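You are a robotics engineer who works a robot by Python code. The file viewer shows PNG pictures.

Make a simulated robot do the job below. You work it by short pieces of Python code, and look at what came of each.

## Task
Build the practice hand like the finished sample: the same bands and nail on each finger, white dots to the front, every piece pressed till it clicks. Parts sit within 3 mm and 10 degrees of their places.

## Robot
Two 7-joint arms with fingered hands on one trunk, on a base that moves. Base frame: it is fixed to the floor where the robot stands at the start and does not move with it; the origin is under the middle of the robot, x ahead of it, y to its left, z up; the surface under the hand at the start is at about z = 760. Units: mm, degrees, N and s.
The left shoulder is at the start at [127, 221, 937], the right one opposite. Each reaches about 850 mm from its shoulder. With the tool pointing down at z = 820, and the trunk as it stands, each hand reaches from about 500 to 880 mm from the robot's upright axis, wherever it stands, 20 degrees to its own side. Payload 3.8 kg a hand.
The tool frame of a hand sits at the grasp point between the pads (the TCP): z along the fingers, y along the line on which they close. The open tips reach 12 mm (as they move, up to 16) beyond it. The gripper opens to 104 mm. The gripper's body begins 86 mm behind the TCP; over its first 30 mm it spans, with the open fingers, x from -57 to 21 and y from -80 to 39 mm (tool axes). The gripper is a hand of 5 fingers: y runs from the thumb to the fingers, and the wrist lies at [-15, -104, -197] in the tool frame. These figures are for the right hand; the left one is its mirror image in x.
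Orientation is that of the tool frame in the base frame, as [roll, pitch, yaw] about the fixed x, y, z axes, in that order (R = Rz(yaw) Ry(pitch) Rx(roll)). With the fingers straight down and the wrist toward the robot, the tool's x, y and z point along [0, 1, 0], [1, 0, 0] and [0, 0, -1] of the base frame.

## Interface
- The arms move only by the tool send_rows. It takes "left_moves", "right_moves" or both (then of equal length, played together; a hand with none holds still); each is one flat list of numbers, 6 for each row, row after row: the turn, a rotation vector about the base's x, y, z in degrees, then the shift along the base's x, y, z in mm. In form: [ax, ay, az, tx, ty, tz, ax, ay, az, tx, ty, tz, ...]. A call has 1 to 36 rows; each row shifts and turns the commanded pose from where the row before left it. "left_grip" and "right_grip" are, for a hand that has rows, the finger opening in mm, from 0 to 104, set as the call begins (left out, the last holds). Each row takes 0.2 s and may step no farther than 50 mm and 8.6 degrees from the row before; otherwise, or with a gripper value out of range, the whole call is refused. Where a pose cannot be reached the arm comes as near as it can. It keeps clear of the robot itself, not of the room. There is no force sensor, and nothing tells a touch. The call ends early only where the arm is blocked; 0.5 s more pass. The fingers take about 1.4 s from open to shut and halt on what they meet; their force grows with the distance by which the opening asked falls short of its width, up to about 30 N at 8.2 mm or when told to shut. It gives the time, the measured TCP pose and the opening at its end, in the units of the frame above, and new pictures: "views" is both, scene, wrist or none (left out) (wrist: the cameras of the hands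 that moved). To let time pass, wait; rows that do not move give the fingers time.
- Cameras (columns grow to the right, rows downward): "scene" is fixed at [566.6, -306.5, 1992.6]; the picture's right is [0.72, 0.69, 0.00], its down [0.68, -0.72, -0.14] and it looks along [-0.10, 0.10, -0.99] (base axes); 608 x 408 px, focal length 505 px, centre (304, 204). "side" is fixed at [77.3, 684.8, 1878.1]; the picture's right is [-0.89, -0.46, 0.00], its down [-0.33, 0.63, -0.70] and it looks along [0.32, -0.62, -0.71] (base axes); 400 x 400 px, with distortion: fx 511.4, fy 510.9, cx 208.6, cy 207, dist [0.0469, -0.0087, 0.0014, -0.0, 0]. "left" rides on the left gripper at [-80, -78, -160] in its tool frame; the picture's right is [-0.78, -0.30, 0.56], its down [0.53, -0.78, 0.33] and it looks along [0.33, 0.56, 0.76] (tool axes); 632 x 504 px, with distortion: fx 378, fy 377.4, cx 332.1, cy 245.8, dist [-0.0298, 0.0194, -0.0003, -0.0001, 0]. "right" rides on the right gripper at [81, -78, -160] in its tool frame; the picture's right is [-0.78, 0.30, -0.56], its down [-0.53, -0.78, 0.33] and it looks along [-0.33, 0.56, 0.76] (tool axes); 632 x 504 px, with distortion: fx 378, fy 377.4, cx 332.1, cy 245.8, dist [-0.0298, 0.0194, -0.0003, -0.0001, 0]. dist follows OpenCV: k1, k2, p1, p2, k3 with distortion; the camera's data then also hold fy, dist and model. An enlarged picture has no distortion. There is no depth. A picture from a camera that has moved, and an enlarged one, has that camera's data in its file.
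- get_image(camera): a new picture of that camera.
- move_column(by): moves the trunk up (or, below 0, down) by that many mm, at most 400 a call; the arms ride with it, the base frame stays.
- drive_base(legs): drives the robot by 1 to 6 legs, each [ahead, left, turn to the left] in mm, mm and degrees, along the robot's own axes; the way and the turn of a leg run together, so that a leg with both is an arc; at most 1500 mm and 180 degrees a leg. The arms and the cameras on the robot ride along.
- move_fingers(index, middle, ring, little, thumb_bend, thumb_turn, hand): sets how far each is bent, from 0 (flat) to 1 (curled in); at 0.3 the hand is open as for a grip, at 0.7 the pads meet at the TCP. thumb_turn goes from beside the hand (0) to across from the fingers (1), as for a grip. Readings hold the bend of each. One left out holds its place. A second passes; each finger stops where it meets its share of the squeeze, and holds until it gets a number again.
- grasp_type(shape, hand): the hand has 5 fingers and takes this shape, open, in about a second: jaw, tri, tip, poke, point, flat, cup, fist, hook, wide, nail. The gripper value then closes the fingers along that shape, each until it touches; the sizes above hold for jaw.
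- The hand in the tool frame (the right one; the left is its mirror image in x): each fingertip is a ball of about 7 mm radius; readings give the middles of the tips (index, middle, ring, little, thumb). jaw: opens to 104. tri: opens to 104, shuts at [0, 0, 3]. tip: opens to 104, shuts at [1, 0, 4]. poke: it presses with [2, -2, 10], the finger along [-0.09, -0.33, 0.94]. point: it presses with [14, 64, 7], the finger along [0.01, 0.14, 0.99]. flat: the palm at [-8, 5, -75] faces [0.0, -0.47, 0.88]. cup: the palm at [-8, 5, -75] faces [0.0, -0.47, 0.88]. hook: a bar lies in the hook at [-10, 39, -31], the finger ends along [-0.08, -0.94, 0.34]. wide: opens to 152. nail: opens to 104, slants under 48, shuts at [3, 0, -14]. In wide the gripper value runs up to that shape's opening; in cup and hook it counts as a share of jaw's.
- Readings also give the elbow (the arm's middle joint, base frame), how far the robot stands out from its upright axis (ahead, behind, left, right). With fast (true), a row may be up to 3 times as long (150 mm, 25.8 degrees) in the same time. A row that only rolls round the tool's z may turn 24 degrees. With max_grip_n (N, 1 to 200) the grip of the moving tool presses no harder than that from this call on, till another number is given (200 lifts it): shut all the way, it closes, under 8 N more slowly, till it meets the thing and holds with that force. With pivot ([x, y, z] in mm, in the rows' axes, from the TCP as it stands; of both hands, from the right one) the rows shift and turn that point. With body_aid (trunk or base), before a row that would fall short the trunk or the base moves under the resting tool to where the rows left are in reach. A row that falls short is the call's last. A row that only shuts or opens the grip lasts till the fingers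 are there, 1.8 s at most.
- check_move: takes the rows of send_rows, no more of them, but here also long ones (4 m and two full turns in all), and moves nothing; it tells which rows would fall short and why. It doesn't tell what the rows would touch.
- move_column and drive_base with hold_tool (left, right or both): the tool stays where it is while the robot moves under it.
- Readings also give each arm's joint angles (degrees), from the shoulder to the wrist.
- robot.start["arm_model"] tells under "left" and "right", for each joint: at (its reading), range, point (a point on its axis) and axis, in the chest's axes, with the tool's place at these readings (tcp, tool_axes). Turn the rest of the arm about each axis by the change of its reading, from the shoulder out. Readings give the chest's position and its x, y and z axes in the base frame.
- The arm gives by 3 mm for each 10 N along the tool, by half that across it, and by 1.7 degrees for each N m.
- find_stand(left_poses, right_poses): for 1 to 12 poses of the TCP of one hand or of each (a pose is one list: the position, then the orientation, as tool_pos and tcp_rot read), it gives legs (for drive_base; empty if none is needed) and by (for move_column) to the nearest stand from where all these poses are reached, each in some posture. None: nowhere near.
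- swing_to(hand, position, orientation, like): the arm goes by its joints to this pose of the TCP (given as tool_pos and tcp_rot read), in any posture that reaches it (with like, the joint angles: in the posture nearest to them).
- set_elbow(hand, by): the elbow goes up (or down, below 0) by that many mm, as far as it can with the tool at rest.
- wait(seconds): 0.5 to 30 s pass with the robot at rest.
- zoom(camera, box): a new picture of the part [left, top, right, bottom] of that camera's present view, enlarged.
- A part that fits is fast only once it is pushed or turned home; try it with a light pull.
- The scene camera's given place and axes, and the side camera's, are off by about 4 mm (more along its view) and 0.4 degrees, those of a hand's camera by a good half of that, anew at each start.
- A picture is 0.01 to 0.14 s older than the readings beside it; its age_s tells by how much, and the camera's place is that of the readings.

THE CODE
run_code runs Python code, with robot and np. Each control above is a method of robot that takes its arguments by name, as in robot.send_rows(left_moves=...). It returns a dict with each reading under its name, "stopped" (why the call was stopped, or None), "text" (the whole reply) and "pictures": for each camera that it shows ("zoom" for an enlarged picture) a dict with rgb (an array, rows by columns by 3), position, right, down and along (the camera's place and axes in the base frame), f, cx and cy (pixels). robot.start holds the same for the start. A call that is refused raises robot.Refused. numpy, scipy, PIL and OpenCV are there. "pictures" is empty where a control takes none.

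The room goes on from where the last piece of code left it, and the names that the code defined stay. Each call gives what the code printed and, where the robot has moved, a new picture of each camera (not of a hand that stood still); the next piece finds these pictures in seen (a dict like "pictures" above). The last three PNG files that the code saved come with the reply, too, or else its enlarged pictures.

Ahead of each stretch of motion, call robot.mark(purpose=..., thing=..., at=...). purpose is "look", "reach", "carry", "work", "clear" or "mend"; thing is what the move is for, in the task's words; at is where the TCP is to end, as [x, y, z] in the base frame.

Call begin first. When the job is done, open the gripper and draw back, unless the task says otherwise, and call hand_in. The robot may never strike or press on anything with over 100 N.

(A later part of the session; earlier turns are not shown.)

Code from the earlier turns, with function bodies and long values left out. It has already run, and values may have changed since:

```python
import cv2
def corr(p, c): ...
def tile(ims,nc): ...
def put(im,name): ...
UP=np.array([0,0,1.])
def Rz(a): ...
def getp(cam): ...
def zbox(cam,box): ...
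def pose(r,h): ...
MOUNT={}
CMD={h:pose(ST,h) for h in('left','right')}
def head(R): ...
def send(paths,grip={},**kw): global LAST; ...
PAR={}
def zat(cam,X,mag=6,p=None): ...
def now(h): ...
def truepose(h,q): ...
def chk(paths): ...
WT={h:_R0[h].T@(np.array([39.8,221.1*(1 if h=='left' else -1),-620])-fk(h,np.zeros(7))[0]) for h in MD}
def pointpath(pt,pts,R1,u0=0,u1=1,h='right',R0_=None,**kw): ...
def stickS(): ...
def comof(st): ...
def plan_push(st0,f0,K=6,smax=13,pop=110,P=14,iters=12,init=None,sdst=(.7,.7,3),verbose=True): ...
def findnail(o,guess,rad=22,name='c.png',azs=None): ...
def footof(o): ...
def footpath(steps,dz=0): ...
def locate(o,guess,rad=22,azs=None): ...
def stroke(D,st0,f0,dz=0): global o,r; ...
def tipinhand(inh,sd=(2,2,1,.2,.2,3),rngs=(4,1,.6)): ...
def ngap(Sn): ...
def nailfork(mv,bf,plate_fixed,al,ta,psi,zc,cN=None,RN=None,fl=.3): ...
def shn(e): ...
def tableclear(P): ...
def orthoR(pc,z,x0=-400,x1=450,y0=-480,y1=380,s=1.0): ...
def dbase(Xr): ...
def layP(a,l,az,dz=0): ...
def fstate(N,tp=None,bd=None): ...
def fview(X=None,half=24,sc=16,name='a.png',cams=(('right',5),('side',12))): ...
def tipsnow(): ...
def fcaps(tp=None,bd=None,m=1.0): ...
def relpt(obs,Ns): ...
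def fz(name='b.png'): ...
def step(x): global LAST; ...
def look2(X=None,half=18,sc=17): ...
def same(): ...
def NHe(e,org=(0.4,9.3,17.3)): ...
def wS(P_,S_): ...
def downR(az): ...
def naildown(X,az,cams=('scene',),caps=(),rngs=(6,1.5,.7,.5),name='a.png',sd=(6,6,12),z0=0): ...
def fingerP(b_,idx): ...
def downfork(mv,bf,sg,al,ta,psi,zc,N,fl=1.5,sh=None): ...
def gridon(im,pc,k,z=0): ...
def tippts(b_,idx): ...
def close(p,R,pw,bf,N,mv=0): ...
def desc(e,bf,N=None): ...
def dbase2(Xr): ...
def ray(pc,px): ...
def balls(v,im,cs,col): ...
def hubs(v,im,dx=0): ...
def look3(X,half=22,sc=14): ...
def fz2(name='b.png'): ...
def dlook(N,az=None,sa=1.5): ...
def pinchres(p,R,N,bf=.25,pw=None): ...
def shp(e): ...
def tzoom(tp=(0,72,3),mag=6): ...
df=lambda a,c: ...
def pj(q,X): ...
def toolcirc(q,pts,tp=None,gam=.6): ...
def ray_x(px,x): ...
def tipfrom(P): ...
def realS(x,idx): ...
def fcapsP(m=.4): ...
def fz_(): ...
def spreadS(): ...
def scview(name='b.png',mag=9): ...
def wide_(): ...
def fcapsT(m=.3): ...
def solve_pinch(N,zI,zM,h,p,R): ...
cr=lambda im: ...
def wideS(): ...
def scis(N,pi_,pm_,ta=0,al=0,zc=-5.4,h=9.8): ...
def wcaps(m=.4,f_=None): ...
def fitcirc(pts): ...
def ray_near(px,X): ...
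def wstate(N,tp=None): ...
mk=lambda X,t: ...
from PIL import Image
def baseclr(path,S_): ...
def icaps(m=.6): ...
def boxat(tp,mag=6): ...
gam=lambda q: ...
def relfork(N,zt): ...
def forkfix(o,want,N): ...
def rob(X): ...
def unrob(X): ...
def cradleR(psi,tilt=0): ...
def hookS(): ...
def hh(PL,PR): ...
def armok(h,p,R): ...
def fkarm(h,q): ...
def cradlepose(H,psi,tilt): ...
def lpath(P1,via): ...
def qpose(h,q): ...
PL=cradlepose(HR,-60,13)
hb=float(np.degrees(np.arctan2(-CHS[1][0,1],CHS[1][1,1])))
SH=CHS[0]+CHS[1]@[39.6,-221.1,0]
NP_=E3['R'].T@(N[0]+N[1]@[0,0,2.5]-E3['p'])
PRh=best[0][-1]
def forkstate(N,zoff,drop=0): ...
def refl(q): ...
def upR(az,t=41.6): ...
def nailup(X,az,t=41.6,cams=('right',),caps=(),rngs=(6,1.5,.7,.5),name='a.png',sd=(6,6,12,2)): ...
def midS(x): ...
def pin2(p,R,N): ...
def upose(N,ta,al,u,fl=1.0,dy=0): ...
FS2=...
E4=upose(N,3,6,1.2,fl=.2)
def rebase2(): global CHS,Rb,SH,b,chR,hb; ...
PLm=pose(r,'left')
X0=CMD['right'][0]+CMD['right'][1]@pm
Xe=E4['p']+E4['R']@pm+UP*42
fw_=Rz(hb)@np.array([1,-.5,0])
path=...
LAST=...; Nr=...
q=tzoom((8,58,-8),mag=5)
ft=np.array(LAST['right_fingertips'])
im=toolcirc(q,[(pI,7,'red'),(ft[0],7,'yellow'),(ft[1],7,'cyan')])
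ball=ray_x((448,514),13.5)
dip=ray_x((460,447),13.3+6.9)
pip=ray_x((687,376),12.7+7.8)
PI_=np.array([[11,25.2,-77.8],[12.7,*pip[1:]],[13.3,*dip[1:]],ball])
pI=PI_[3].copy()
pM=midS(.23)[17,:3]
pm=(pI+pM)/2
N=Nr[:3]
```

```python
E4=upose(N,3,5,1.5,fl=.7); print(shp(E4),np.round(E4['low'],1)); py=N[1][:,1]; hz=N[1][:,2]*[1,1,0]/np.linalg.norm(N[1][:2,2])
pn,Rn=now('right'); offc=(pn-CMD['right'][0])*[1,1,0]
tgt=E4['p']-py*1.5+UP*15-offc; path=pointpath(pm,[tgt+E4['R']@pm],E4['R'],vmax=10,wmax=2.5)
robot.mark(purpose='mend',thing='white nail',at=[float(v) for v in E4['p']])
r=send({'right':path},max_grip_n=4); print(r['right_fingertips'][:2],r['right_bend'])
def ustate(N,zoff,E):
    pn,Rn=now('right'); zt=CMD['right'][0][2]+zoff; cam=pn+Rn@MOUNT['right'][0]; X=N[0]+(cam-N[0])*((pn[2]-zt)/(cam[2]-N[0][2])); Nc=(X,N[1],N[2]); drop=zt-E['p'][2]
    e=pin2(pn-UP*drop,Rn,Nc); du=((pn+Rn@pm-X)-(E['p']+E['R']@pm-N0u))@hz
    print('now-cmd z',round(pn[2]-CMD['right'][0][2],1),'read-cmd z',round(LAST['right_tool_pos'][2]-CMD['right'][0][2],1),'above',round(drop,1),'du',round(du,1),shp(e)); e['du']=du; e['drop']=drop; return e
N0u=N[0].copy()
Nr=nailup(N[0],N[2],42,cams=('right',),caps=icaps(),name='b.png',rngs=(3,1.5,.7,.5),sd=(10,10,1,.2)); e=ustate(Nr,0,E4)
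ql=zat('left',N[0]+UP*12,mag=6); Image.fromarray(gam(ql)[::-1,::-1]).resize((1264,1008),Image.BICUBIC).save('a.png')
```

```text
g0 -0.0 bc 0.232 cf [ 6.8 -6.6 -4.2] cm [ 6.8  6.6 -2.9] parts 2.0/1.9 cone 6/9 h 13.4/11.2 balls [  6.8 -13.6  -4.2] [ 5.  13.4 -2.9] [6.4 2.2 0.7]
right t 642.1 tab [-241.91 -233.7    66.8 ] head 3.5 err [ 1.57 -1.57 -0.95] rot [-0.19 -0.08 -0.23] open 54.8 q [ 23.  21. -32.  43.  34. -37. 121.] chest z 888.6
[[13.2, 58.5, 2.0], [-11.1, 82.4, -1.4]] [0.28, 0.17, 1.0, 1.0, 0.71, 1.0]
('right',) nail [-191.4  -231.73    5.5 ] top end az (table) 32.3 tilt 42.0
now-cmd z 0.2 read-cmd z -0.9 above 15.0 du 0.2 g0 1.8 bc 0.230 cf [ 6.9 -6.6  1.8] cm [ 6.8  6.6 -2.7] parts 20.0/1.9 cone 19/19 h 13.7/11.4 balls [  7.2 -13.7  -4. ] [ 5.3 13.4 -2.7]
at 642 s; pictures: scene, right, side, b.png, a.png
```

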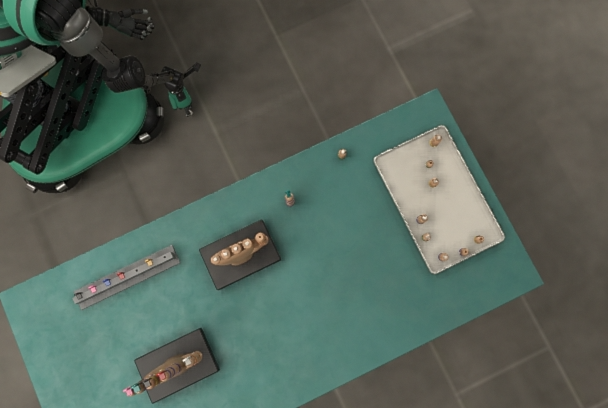

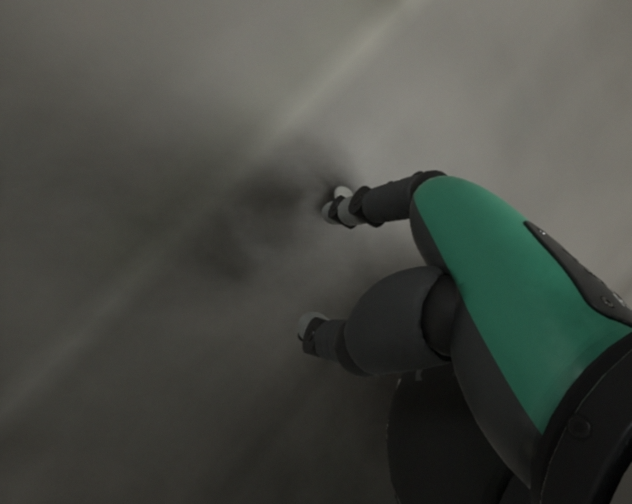

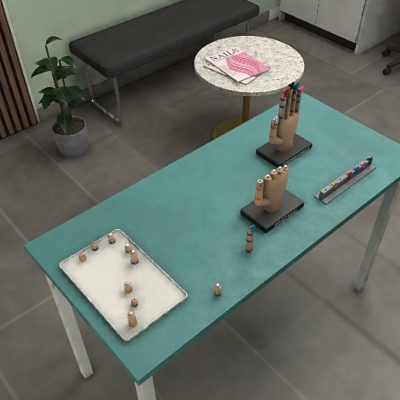

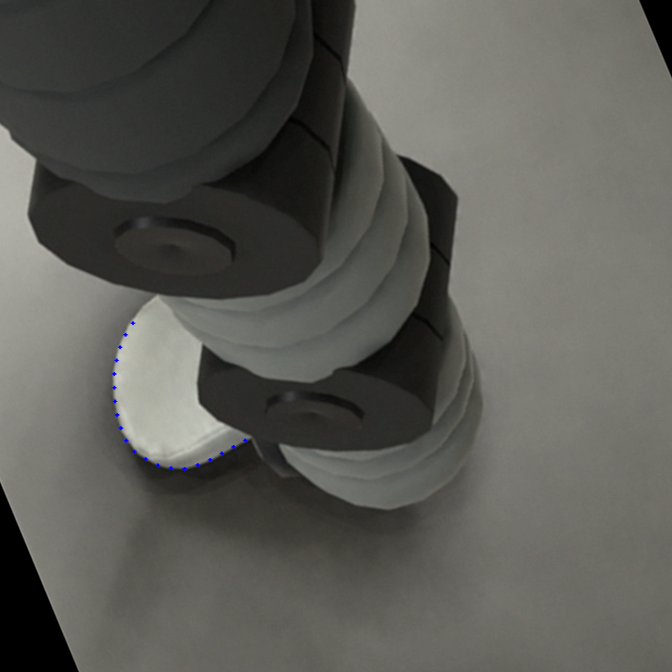

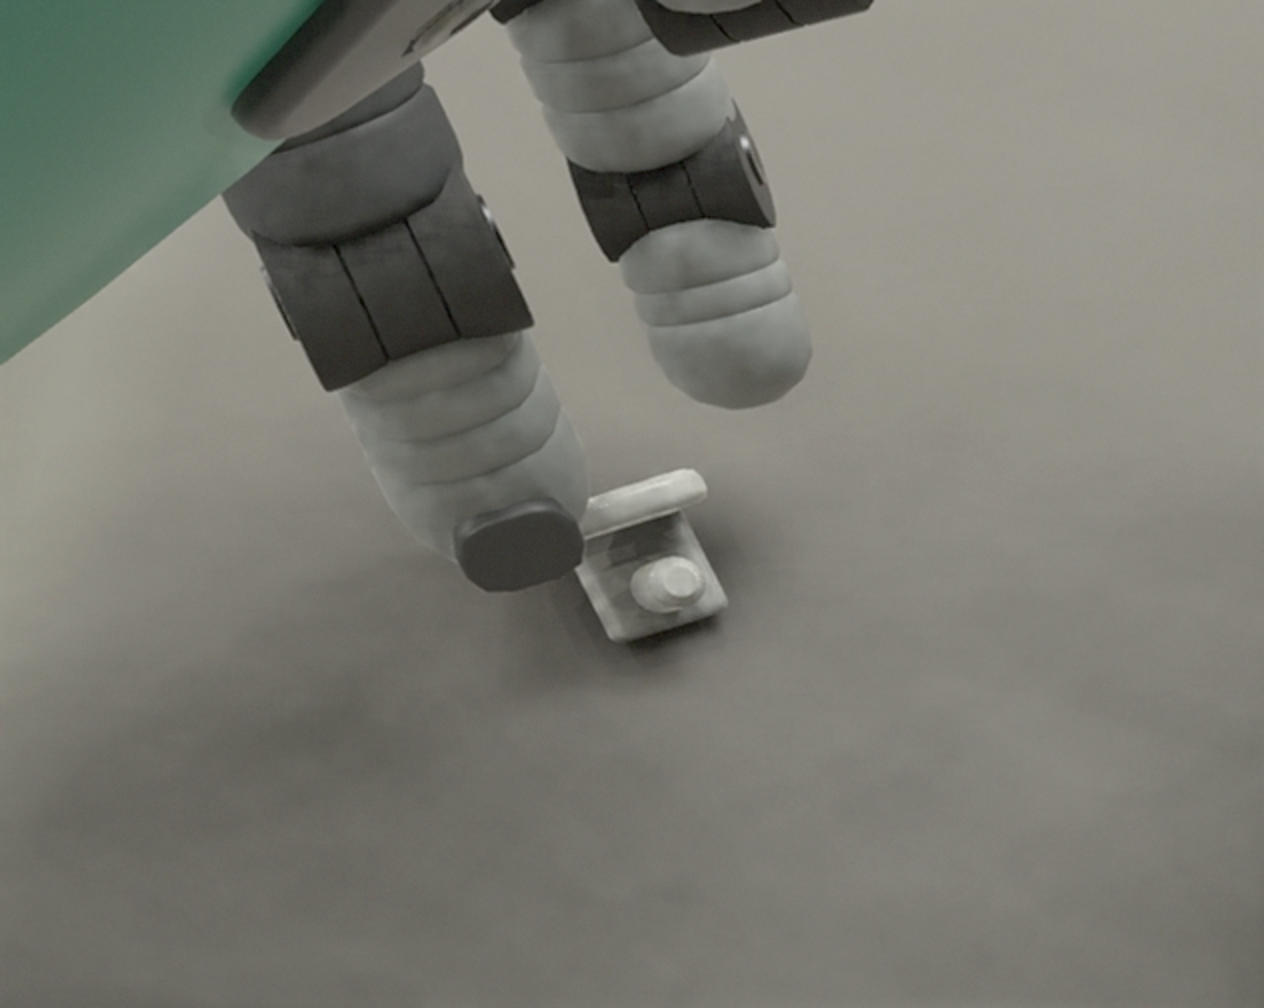

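```python
r=robot.move_fingers(middle=.195,hand='right'); LAST=r; print(r['right_fingertips'][:2])
p0,R0_=CMD['right']; d=-hz*(e['du']+.4)
path=[(p0+d*.5-UP*4,R0_),(p0+d-UP*9.5,R0_),(p0+d-UP*13.5+py*.3,R0_),(p0+d-UP*15+py*.8,R0_)]
r=send({'right':path}); print(r['right_fingertips'][:2],r['right_bend'][:2])
Nr=nailup(Nr[0],N[2],42,cams=('right',),caps=icaps(),name='b.png',rngs=(3,1.5,.7,.5),sd=(10,10,1,.2)); e=ustate(Nr,0,E4)
ql=zat('left',N[0]+UP*12,mag=6); LB=None
q=tzoom((8,58,-8),mag=5); im=toolcirc(q,[(pI,7,'red')])
put(tile([cv2.resize(gam(ql)[::-1,::-1],(948,756)),cv2.resize(im,(948,756))],2),'a.png')
```

```text
[[12.7, 59.9, 2.2], [-11.0, 79.4, -0.6]]
right t 644.1 tab [-242.24 -234.25   52.4 ] head 3.8 err [ 1.32 -1.14 -0.35] rot [ 0.01 -0.05 -0.03] open 55.7 q [ 28.  17. -32.  32.  37. -32. 115.] chest z 889.9
[[14.5, 59.9, 2.4], [-11.0, 79.4, -0.6]] [0.28, 0.18]
('right',) nail [-191.62 -231.46    5.5 ] top end az (table) 31.9 tilt 42.0
now-cmd z 0.5 read-cmd z -0.3 above 0.0 du -0.2 g0 1.5 bc 0.232 cf [ 6.8 -6.6  1.4] cm [ 6.8  6.6 -3.3] parts 20.0/1.9 cone 25/21 h 14.1/12.0 balls [  6.9 -13.6  -4.4] [ 5.1 13.3 -3.3]
at 644 s; pictures: scene, right, side, b.png, a.png
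```

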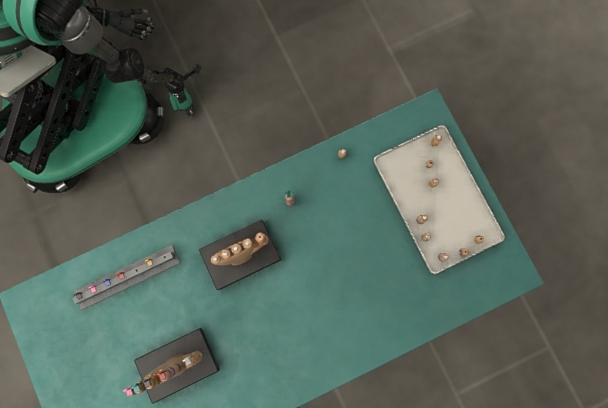

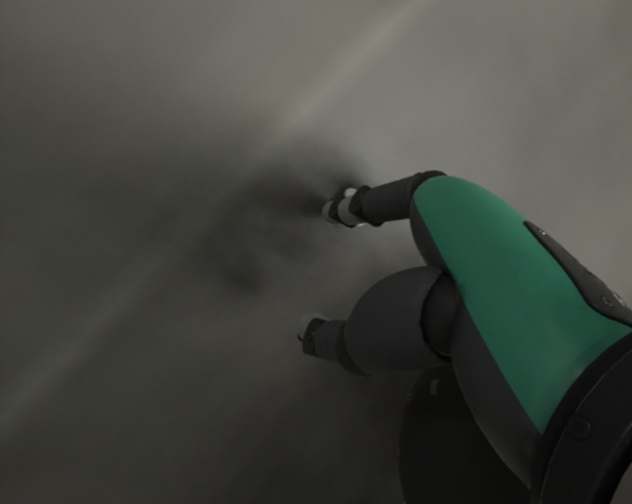

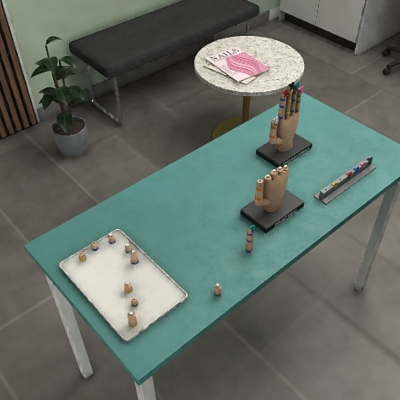

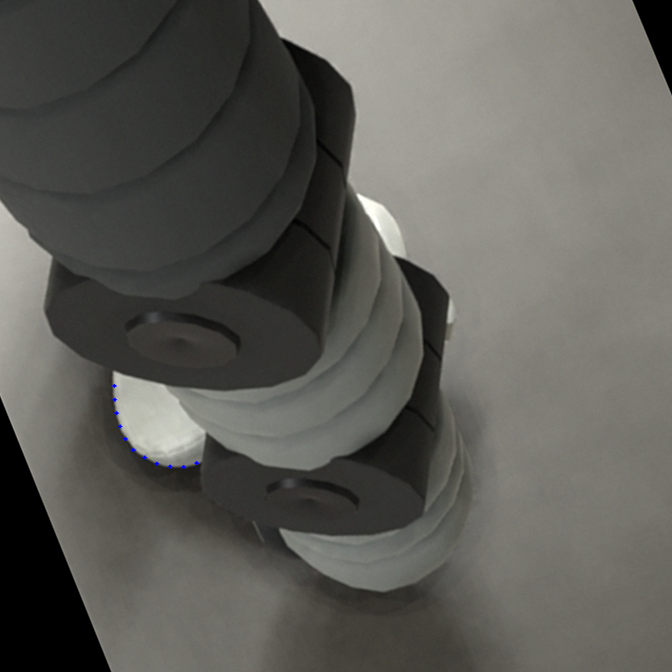

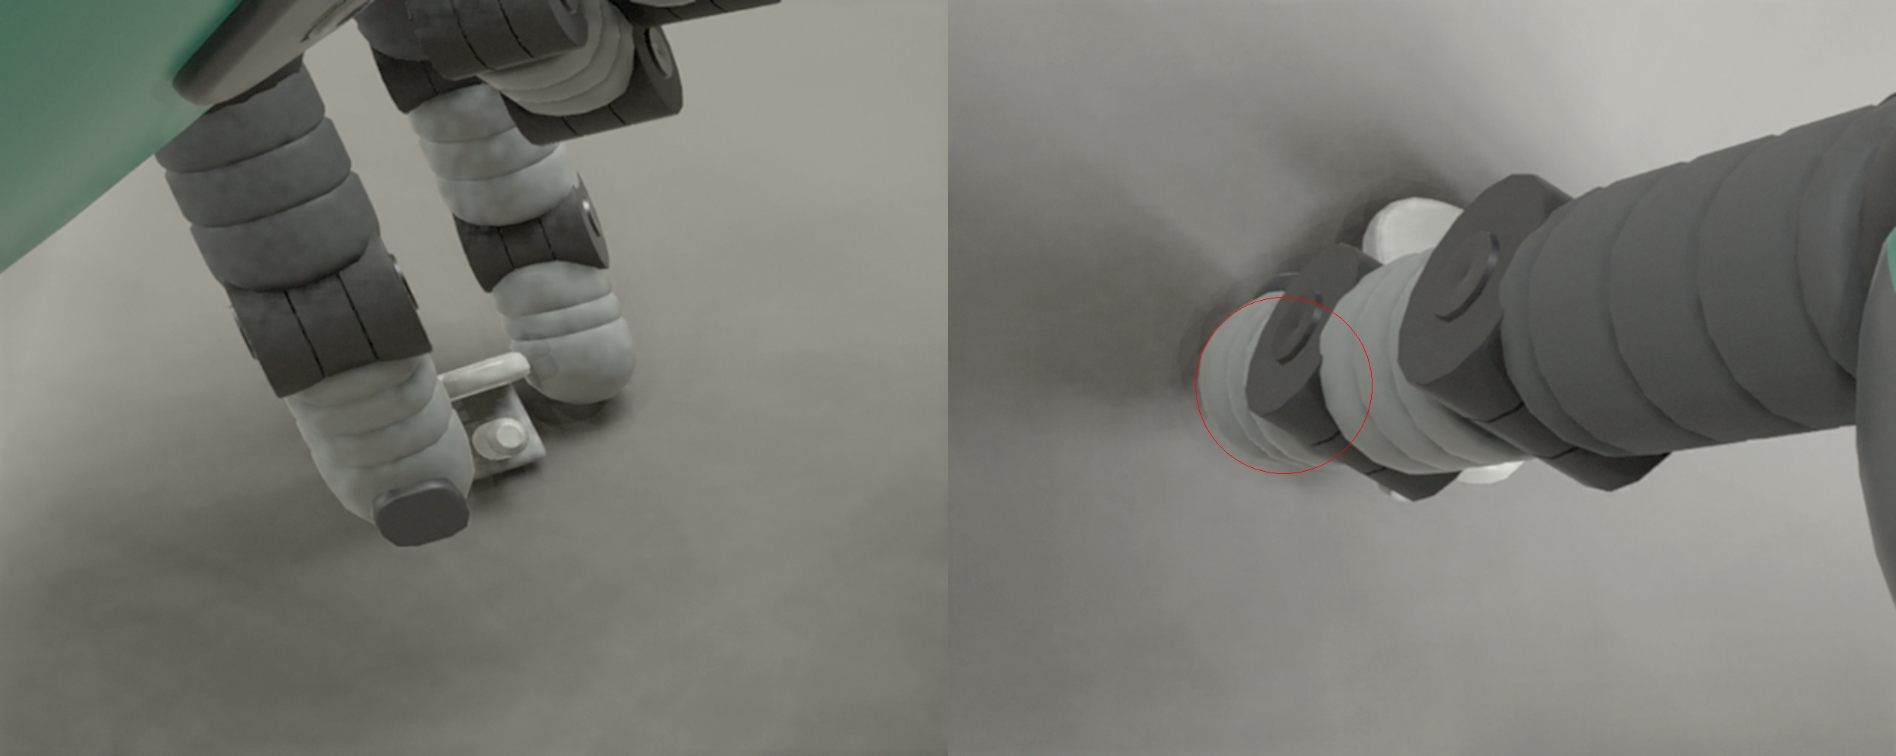

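```python
p0,R0_=CMD['right']
r=send({'right':[(p0+py*1.2-UP*.5,R0_)]})
ql=getp('left'); u,s=pj(ql,N[0]+UP*14); LB=[float(u[0]-40),float(u[1]-32),float(u[0]+40),float(u[1]+32)]
lz=lambda:zbox('left',LB); FB=boxat((8,60,-5)); fl_=lambda q:gam(q)[::-1,::-1].copy()
Z=[fz_()]; ZL=[lz()]
r=robot.move_fingers(middle=.245,hand='right'); LAST=r; print(r['right_fingertips'][:2],r['right_bend'][:2])
for k in range(2):
    r=robot.wait(seconds=1.2); LAST=r; print(r['right_fingertips'][:2],r['right_bend'][:2]); Z.append(fz_()); ZL.append(lz())
put(tile([gam(z) for z in Z]+[fl_(z) for z in ZL],3),'a.png')
```

```text
right t 644.8 tab [-242.38 -233.87   51.1 ] head 3.8 err [ 0.56  0.26 -1.15] rot [-0.06 -0.26  0.  ] open 55.4 q [ 28.  17. -32.  32.  37. -32. 116.] chest z 889.9
[[13.5, 58.8, 3.7], [-9.8, 79.1, 0.3]] [0.29, 0.18]
[[13.5, 58.8, 3.7], [-9.8, 79.1, 0.3]] [0.29, 0.18]
[[13.5, 58.8, 3.7], [-9.8, 79.1, 0.3]] [0.29, 0.18]
at 648 s; pictures: scene, side, a.png
```

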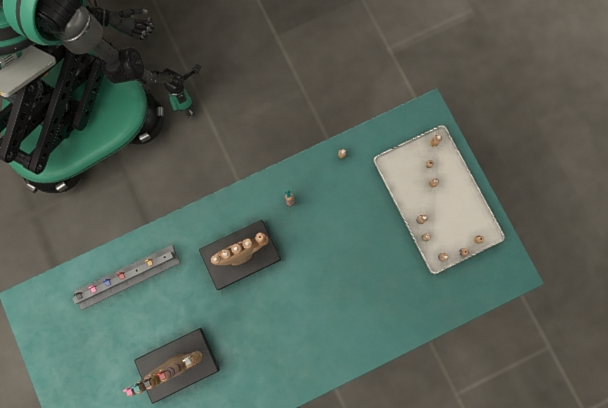

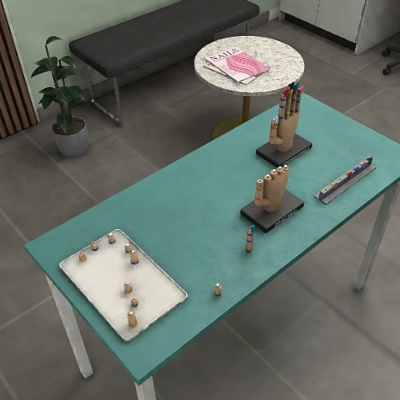

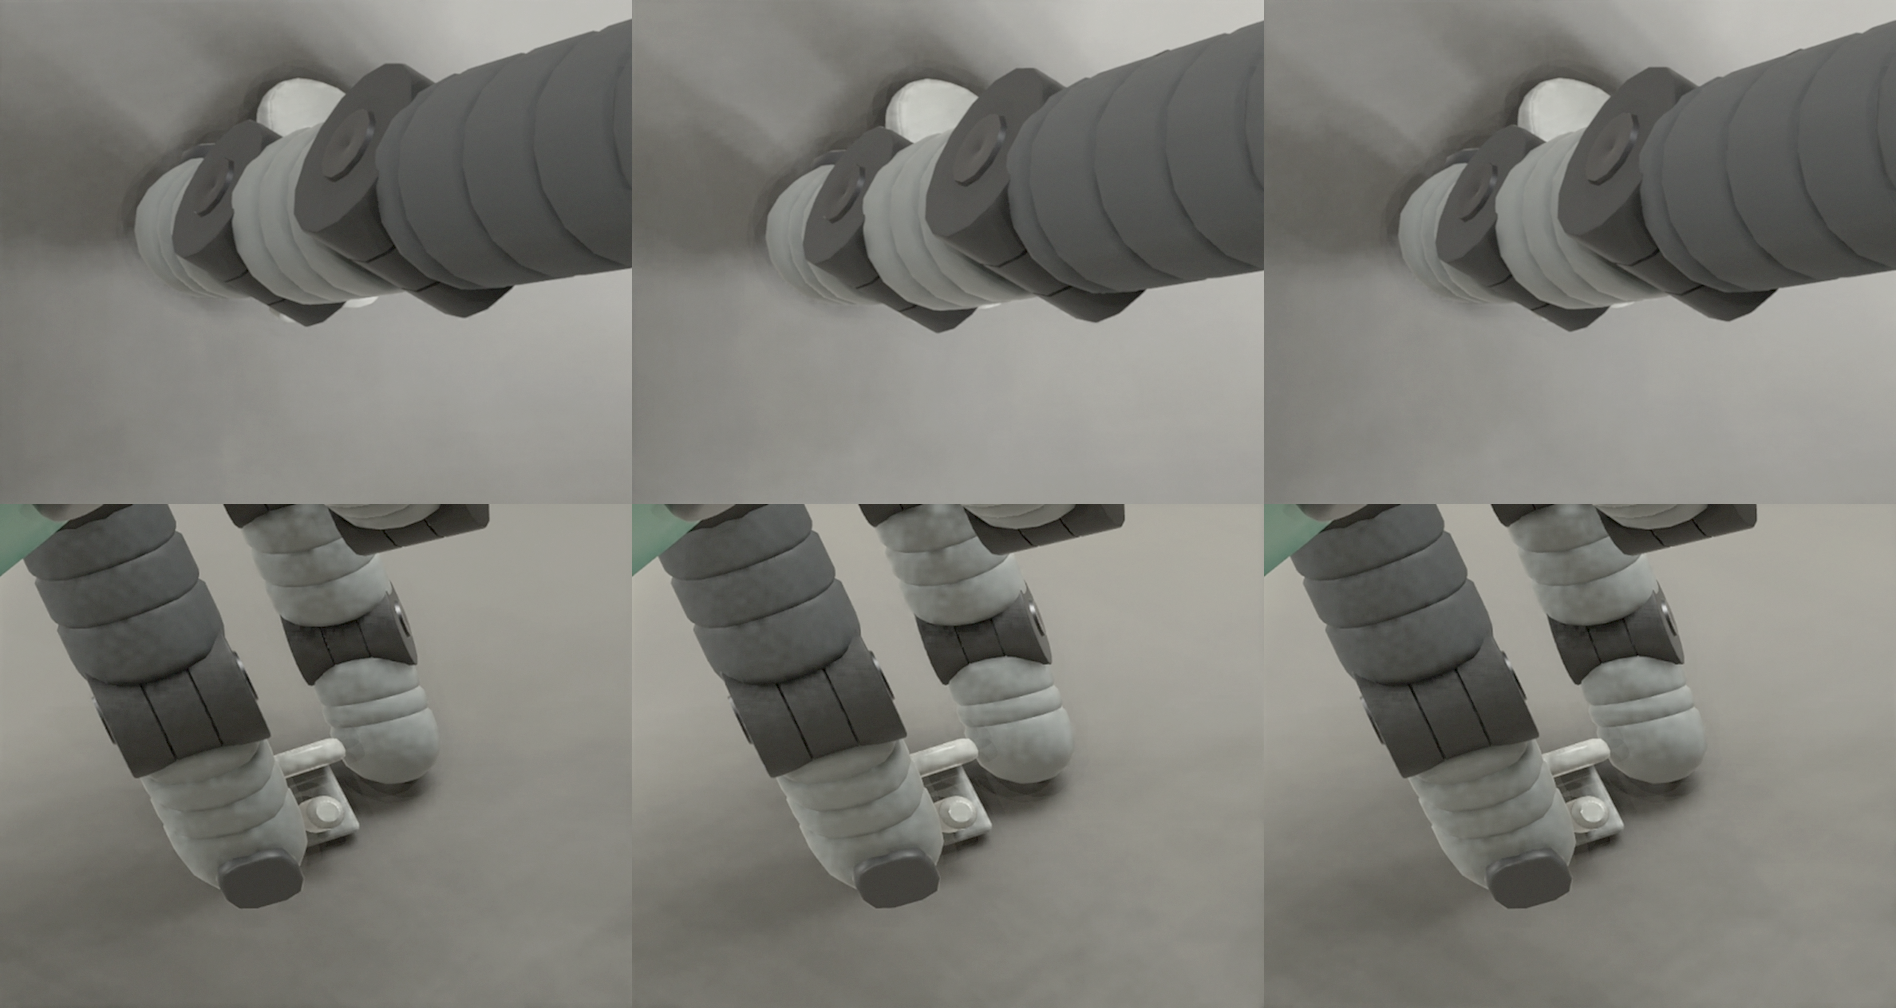

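```python
p0,R0_=CMD['right']
r=send({'right':[(p0+UP*1.5,R0_)]}); print(r['right_fingertips'][:2],r['right_bend'][:2])
Z=[fz_()]; ZL=[lz()]
r=robot.move_fingers(middle=.245,hand='right'); LAST=r; print(r['right_fingertips'][:2],r['right_bend'][:2])
for k in range(2):
    r=robot.wait(seconds=1.2); LAST=r; print(r['right_fingertips'][:2],r['right_bend'][:2]); Z.append(fz_()); ZL.append(lz())
put(tile([gam(z) for z in Z]+[fl_(z) for z in ZL],3),'a.png')
```

```text
right t 649.2 tab [-243.3  -237.11   52.7 ] head 3.7 err [-0.36 -2.97 -1.05] rot [-0.17 -0.18 -0.01] open 54.8 q [ 27.  17. -32.  33.  37. -32. 116.] chest z 889.8
[[13.5, 58.8, 3.7], [-10.9, 79.0, 0.7]] [0.29, 0.18]
[[13.3, 60.4, 2.4], [-10.7, 71.5, 2.3]] [0.28, 0.22]
[[13.3, 60.4, 2.4], [-10.7, 70.2, 1.7]] [0.28, 0.24]
[[13.3, 60.4, 2.4], [-10.7, 70.2, 1.7]] [0.28, 0.24]
at 653 s; pictures: scene, side, a.png
```

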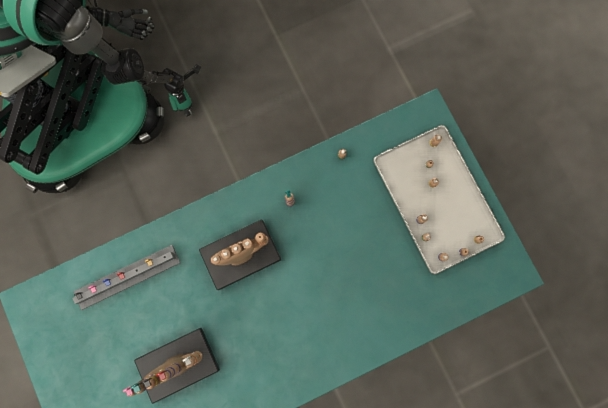

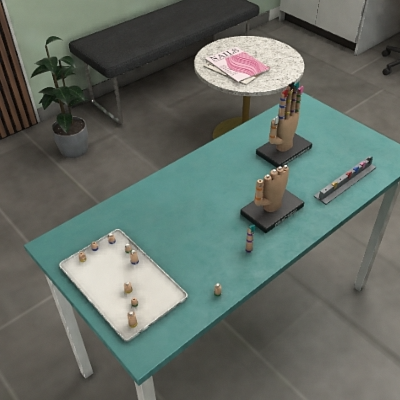

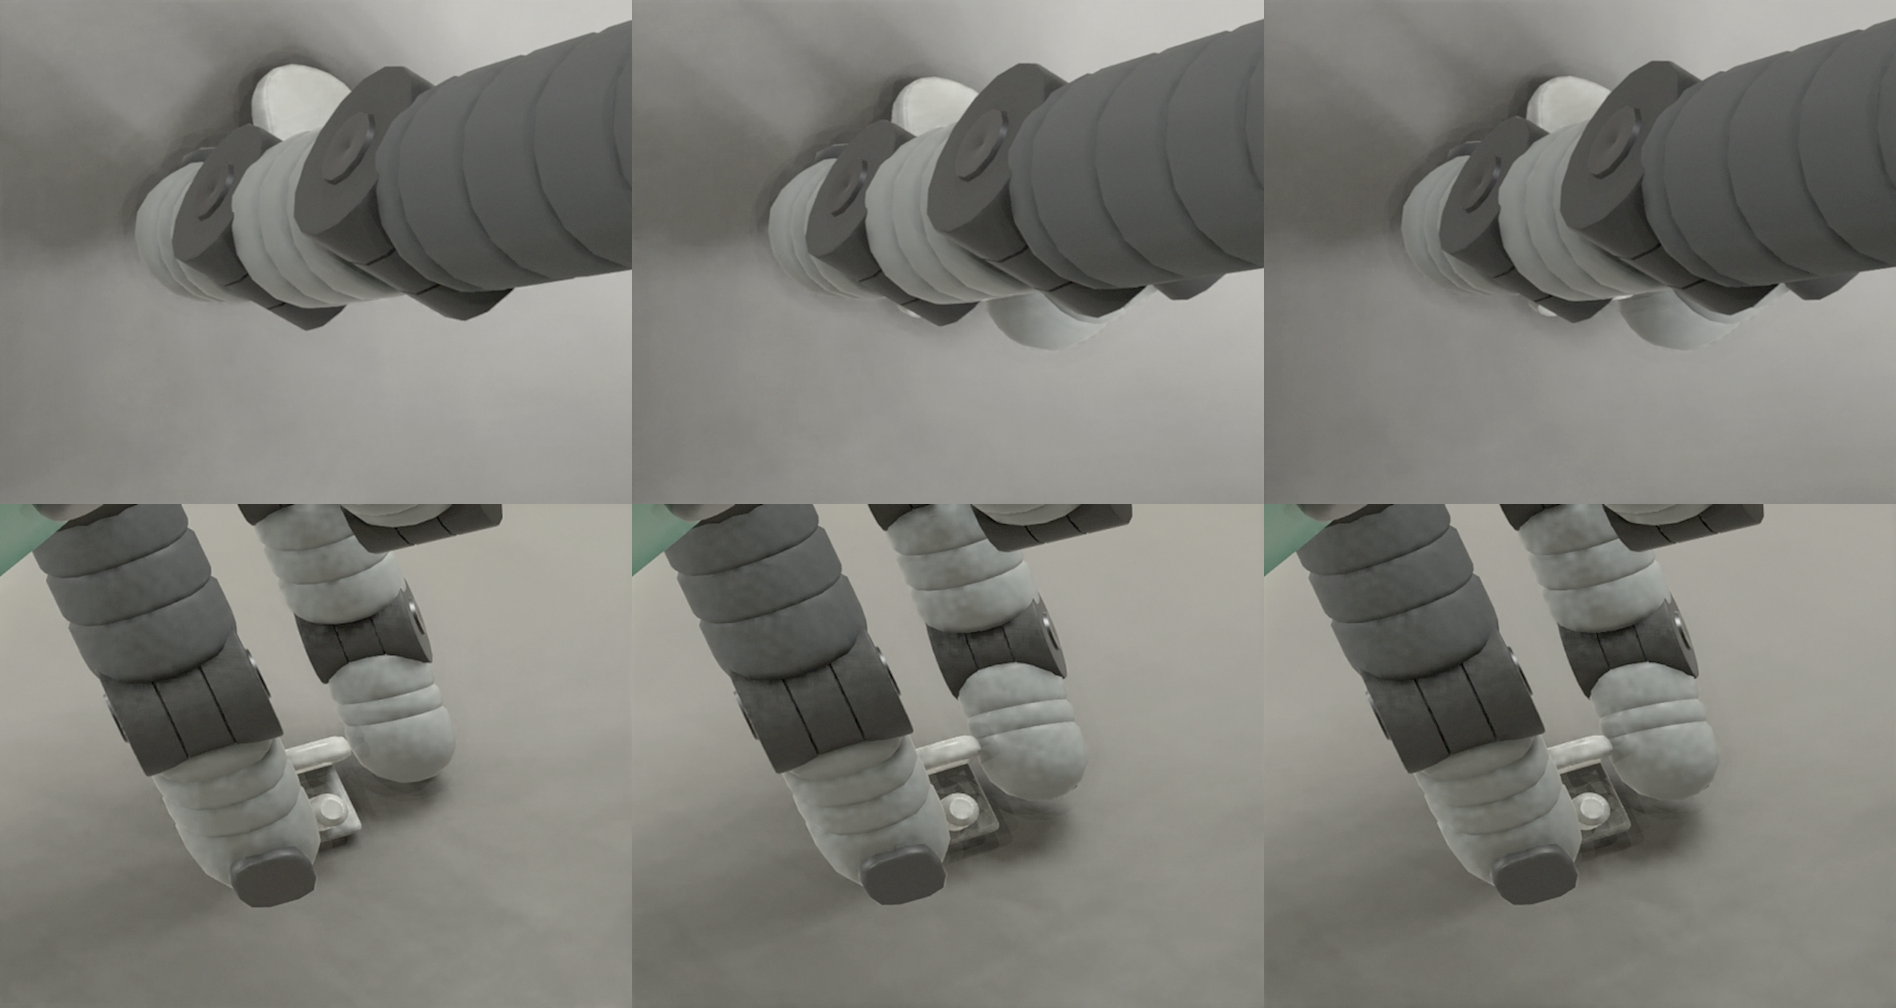

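```python
p0,R0_=CMD['right']
r=send({'right':[(p0+UP*k,R0_) for k in (1.5,4.5,8)]}); print(r['right_fingertips'][:2],r['right_bend'][:2])
Z=[fz_()]; ZL=[lz()]
for k in range(2):
    r=robot.wait(seconds=1.5); LAST=r; print(r['right_fingertips'][:2],r['right_bend'][:2]); Z.append(fz_()); ZL.append(lz())
put(tile([gam(z) for z in Z]+[fl_(z) for z in ZL],3),'a.png')
```

```text
right t 654.3 tab [-242.01 -235.12   62.5 ] head 3.7 err [ 0.92 -0.99  0.75] rot [-0.07 -0.16 -0.01] open 56.2 q [ 24.  19. -32.  40.  35. -35. 120.] chest z 889.8
[[13.3, 60.4, 2.4], [-10.7, 70.2, 1.7]] [0.28, 0.24]
[[13.9, 60.4, 1.9], [-11.4, 69.4, 4.0]] [0.28, 0.24]
[[13.9, 60.4, 1.9], [-10.5, 69.8, 2.5]] [0.27, 0.24]
at 658 s; pictures: scene, right, side, a.png
```

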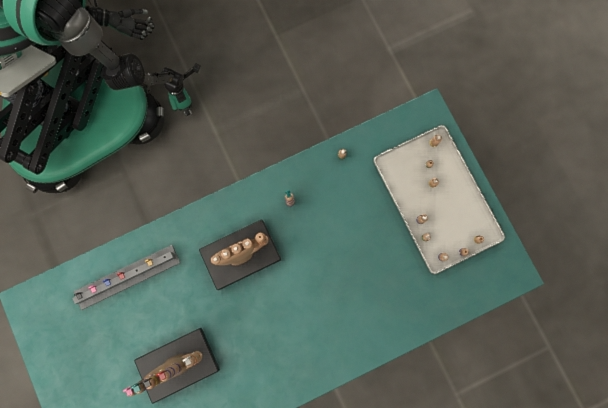

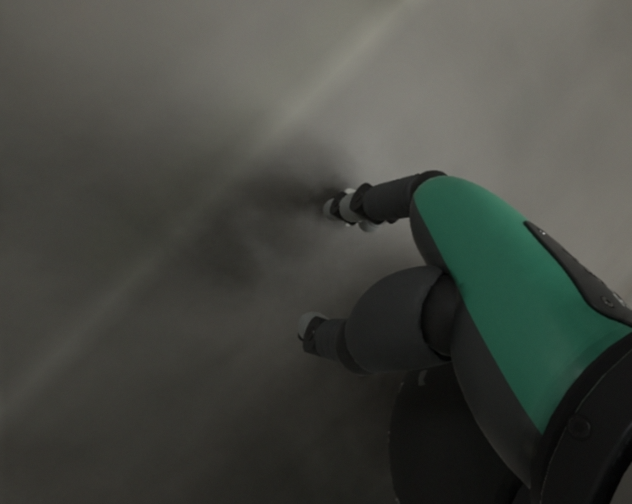

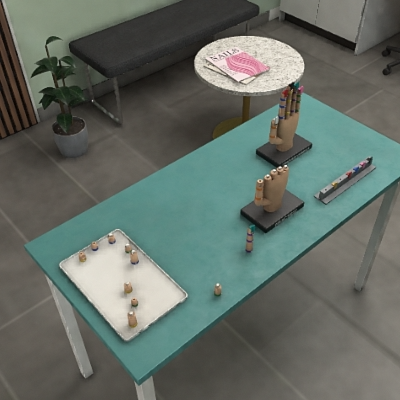

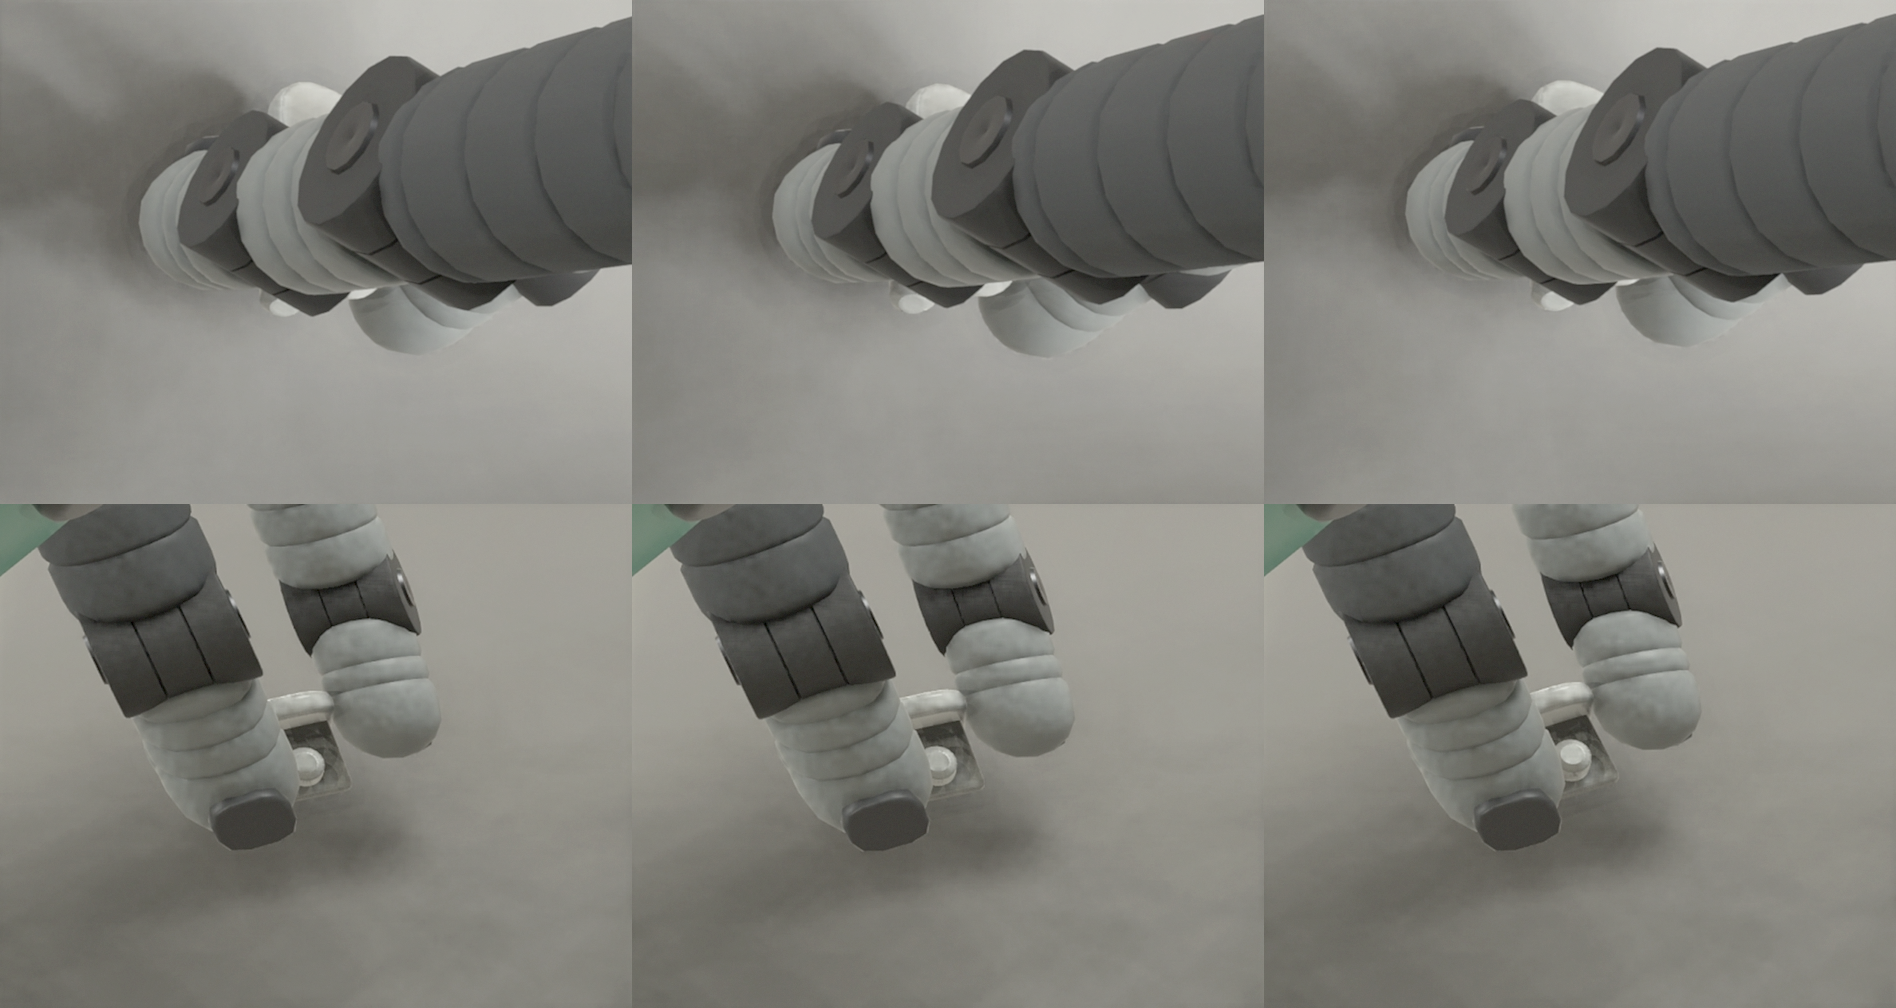

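```python
Rr=PLm[1]@PL[1].T; PRn=(PLm[0]+Rr@(PRh[0]-PL[0]),Rr@PRh[1]); NP2=np.array([1.5,67,6.])
X0=CMD['right'][0]+CMD['right'][1]@NP2; Xe=PRn[0]+PRn[1]@NP_+UP*22; fw_=Rz(hb)@np.array([1,-.35,0])
TP=pointpath(NP2,[X0+UP*110+fw_*20,X0+(Xe-X0)*[.25,.05,0]+fw_*45+UP*370,Xe+UP*55+(X0-Xe)*[.12,.12,0],Xe],PRn[1],u0=.2,u1=.75,vmax=25,wmax=3,acc=5,v0=5,v1=5)
robot.mark(purpose='mend',thing='white nail',at=[float(v) for v in TP[-1][0]])
cl=min(hh(PLm,P_)[0] for P_ in TP[8:]); z0_=fz_()
if cl>12:
    r=send({'right':TP}); print(len(TP),r['right_fingertips'][:2],r['right_bend'][:2])
z1=fz_(); q=zbox('right',[240,110,460,286])
put(tile([gam(z0_),gam(z1),gam(q)],3),'a.png'); print(cl)
```

```text
right t 662.9 tab [-507.92 -235.01  336.7 ] head 12.5 err [ 0.29 -1.7  -1.86] rot [-0.09 -0.12  0.13] open 57.4 q [  48.   18.  -45.   84.   44. -104.  135.] chest z 889.7
24 [[13.9, 60.4, 1.9], [-11.3, 70.3, 2.9]] [0.27, 0.24]
22.515280250465885
at 663 s; pictures: scene, right, side, a.png
```

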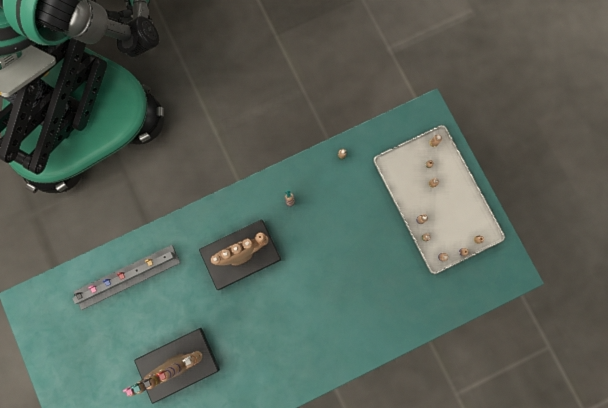

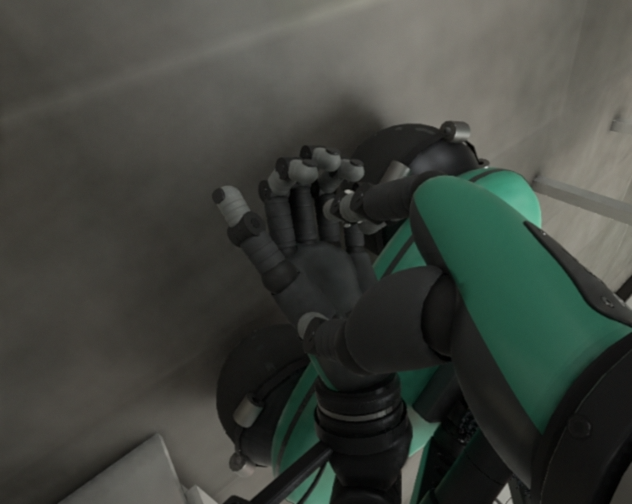

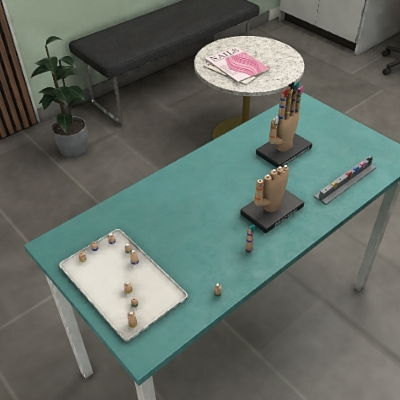

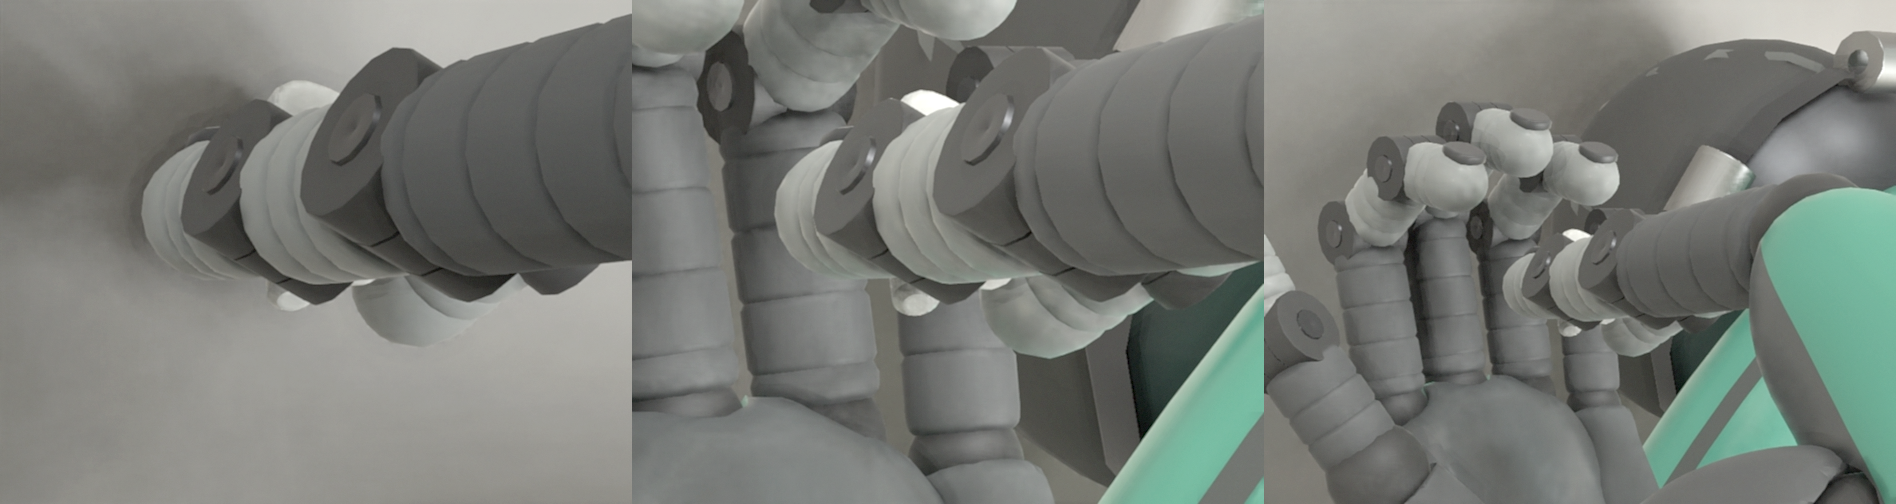

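```python
FS=FS2; p0,R0_=CMD['right']; PLm=pose(LAST,'left'); best=None
for dz in (20,24,28,32):
    for dl in (0,-3,-6):
        P_=(p0-UP*dz+PLm[1]@[0,0,dl],R0_); c_=hh(PLm,P_)[0]
        if c_>3.5 and (best is None or dz>best[0] or (dz==best[0] and c_>best[2])): best=(dz,dl,c_,P_)
print(best[:3],PLm[1].T@(best[3][0]+R0_@NP2-PLm[0]))
d=best[3][0]-p0; r=send({'right':[(p0+d*k,R0_) for k in (.15,.45,.75,.93,1)]}); print(r['right_fingertips'][:2])
z1=fz_(); q=zbox('right',[240,110,460,286]); ql=zat('left',CMD['right'][0]+R0_@NP2,mag=3)
put(tile([gam(z1),gam(q),fl_(ql)],3),'a.png')
```

```text
(20, -6, np.float64(6.146067330383527)) [  9.44  23.79 -42.09]
right t 664.4 tab [-508.68 -239.79  316.2 ] head 12.6 err [ 1.87 -1.13 -0.98] rot [ 0.04 -0.14  0.18] open 58.0 q [  48.   17.  -46.   79.   43. -101.  134.] chest z 889.7
[[13.9, 60.4, 1.9], [-11.3, 70.3, 2.9]]
at 664 s; pictures: scene, right, side, a.png
```

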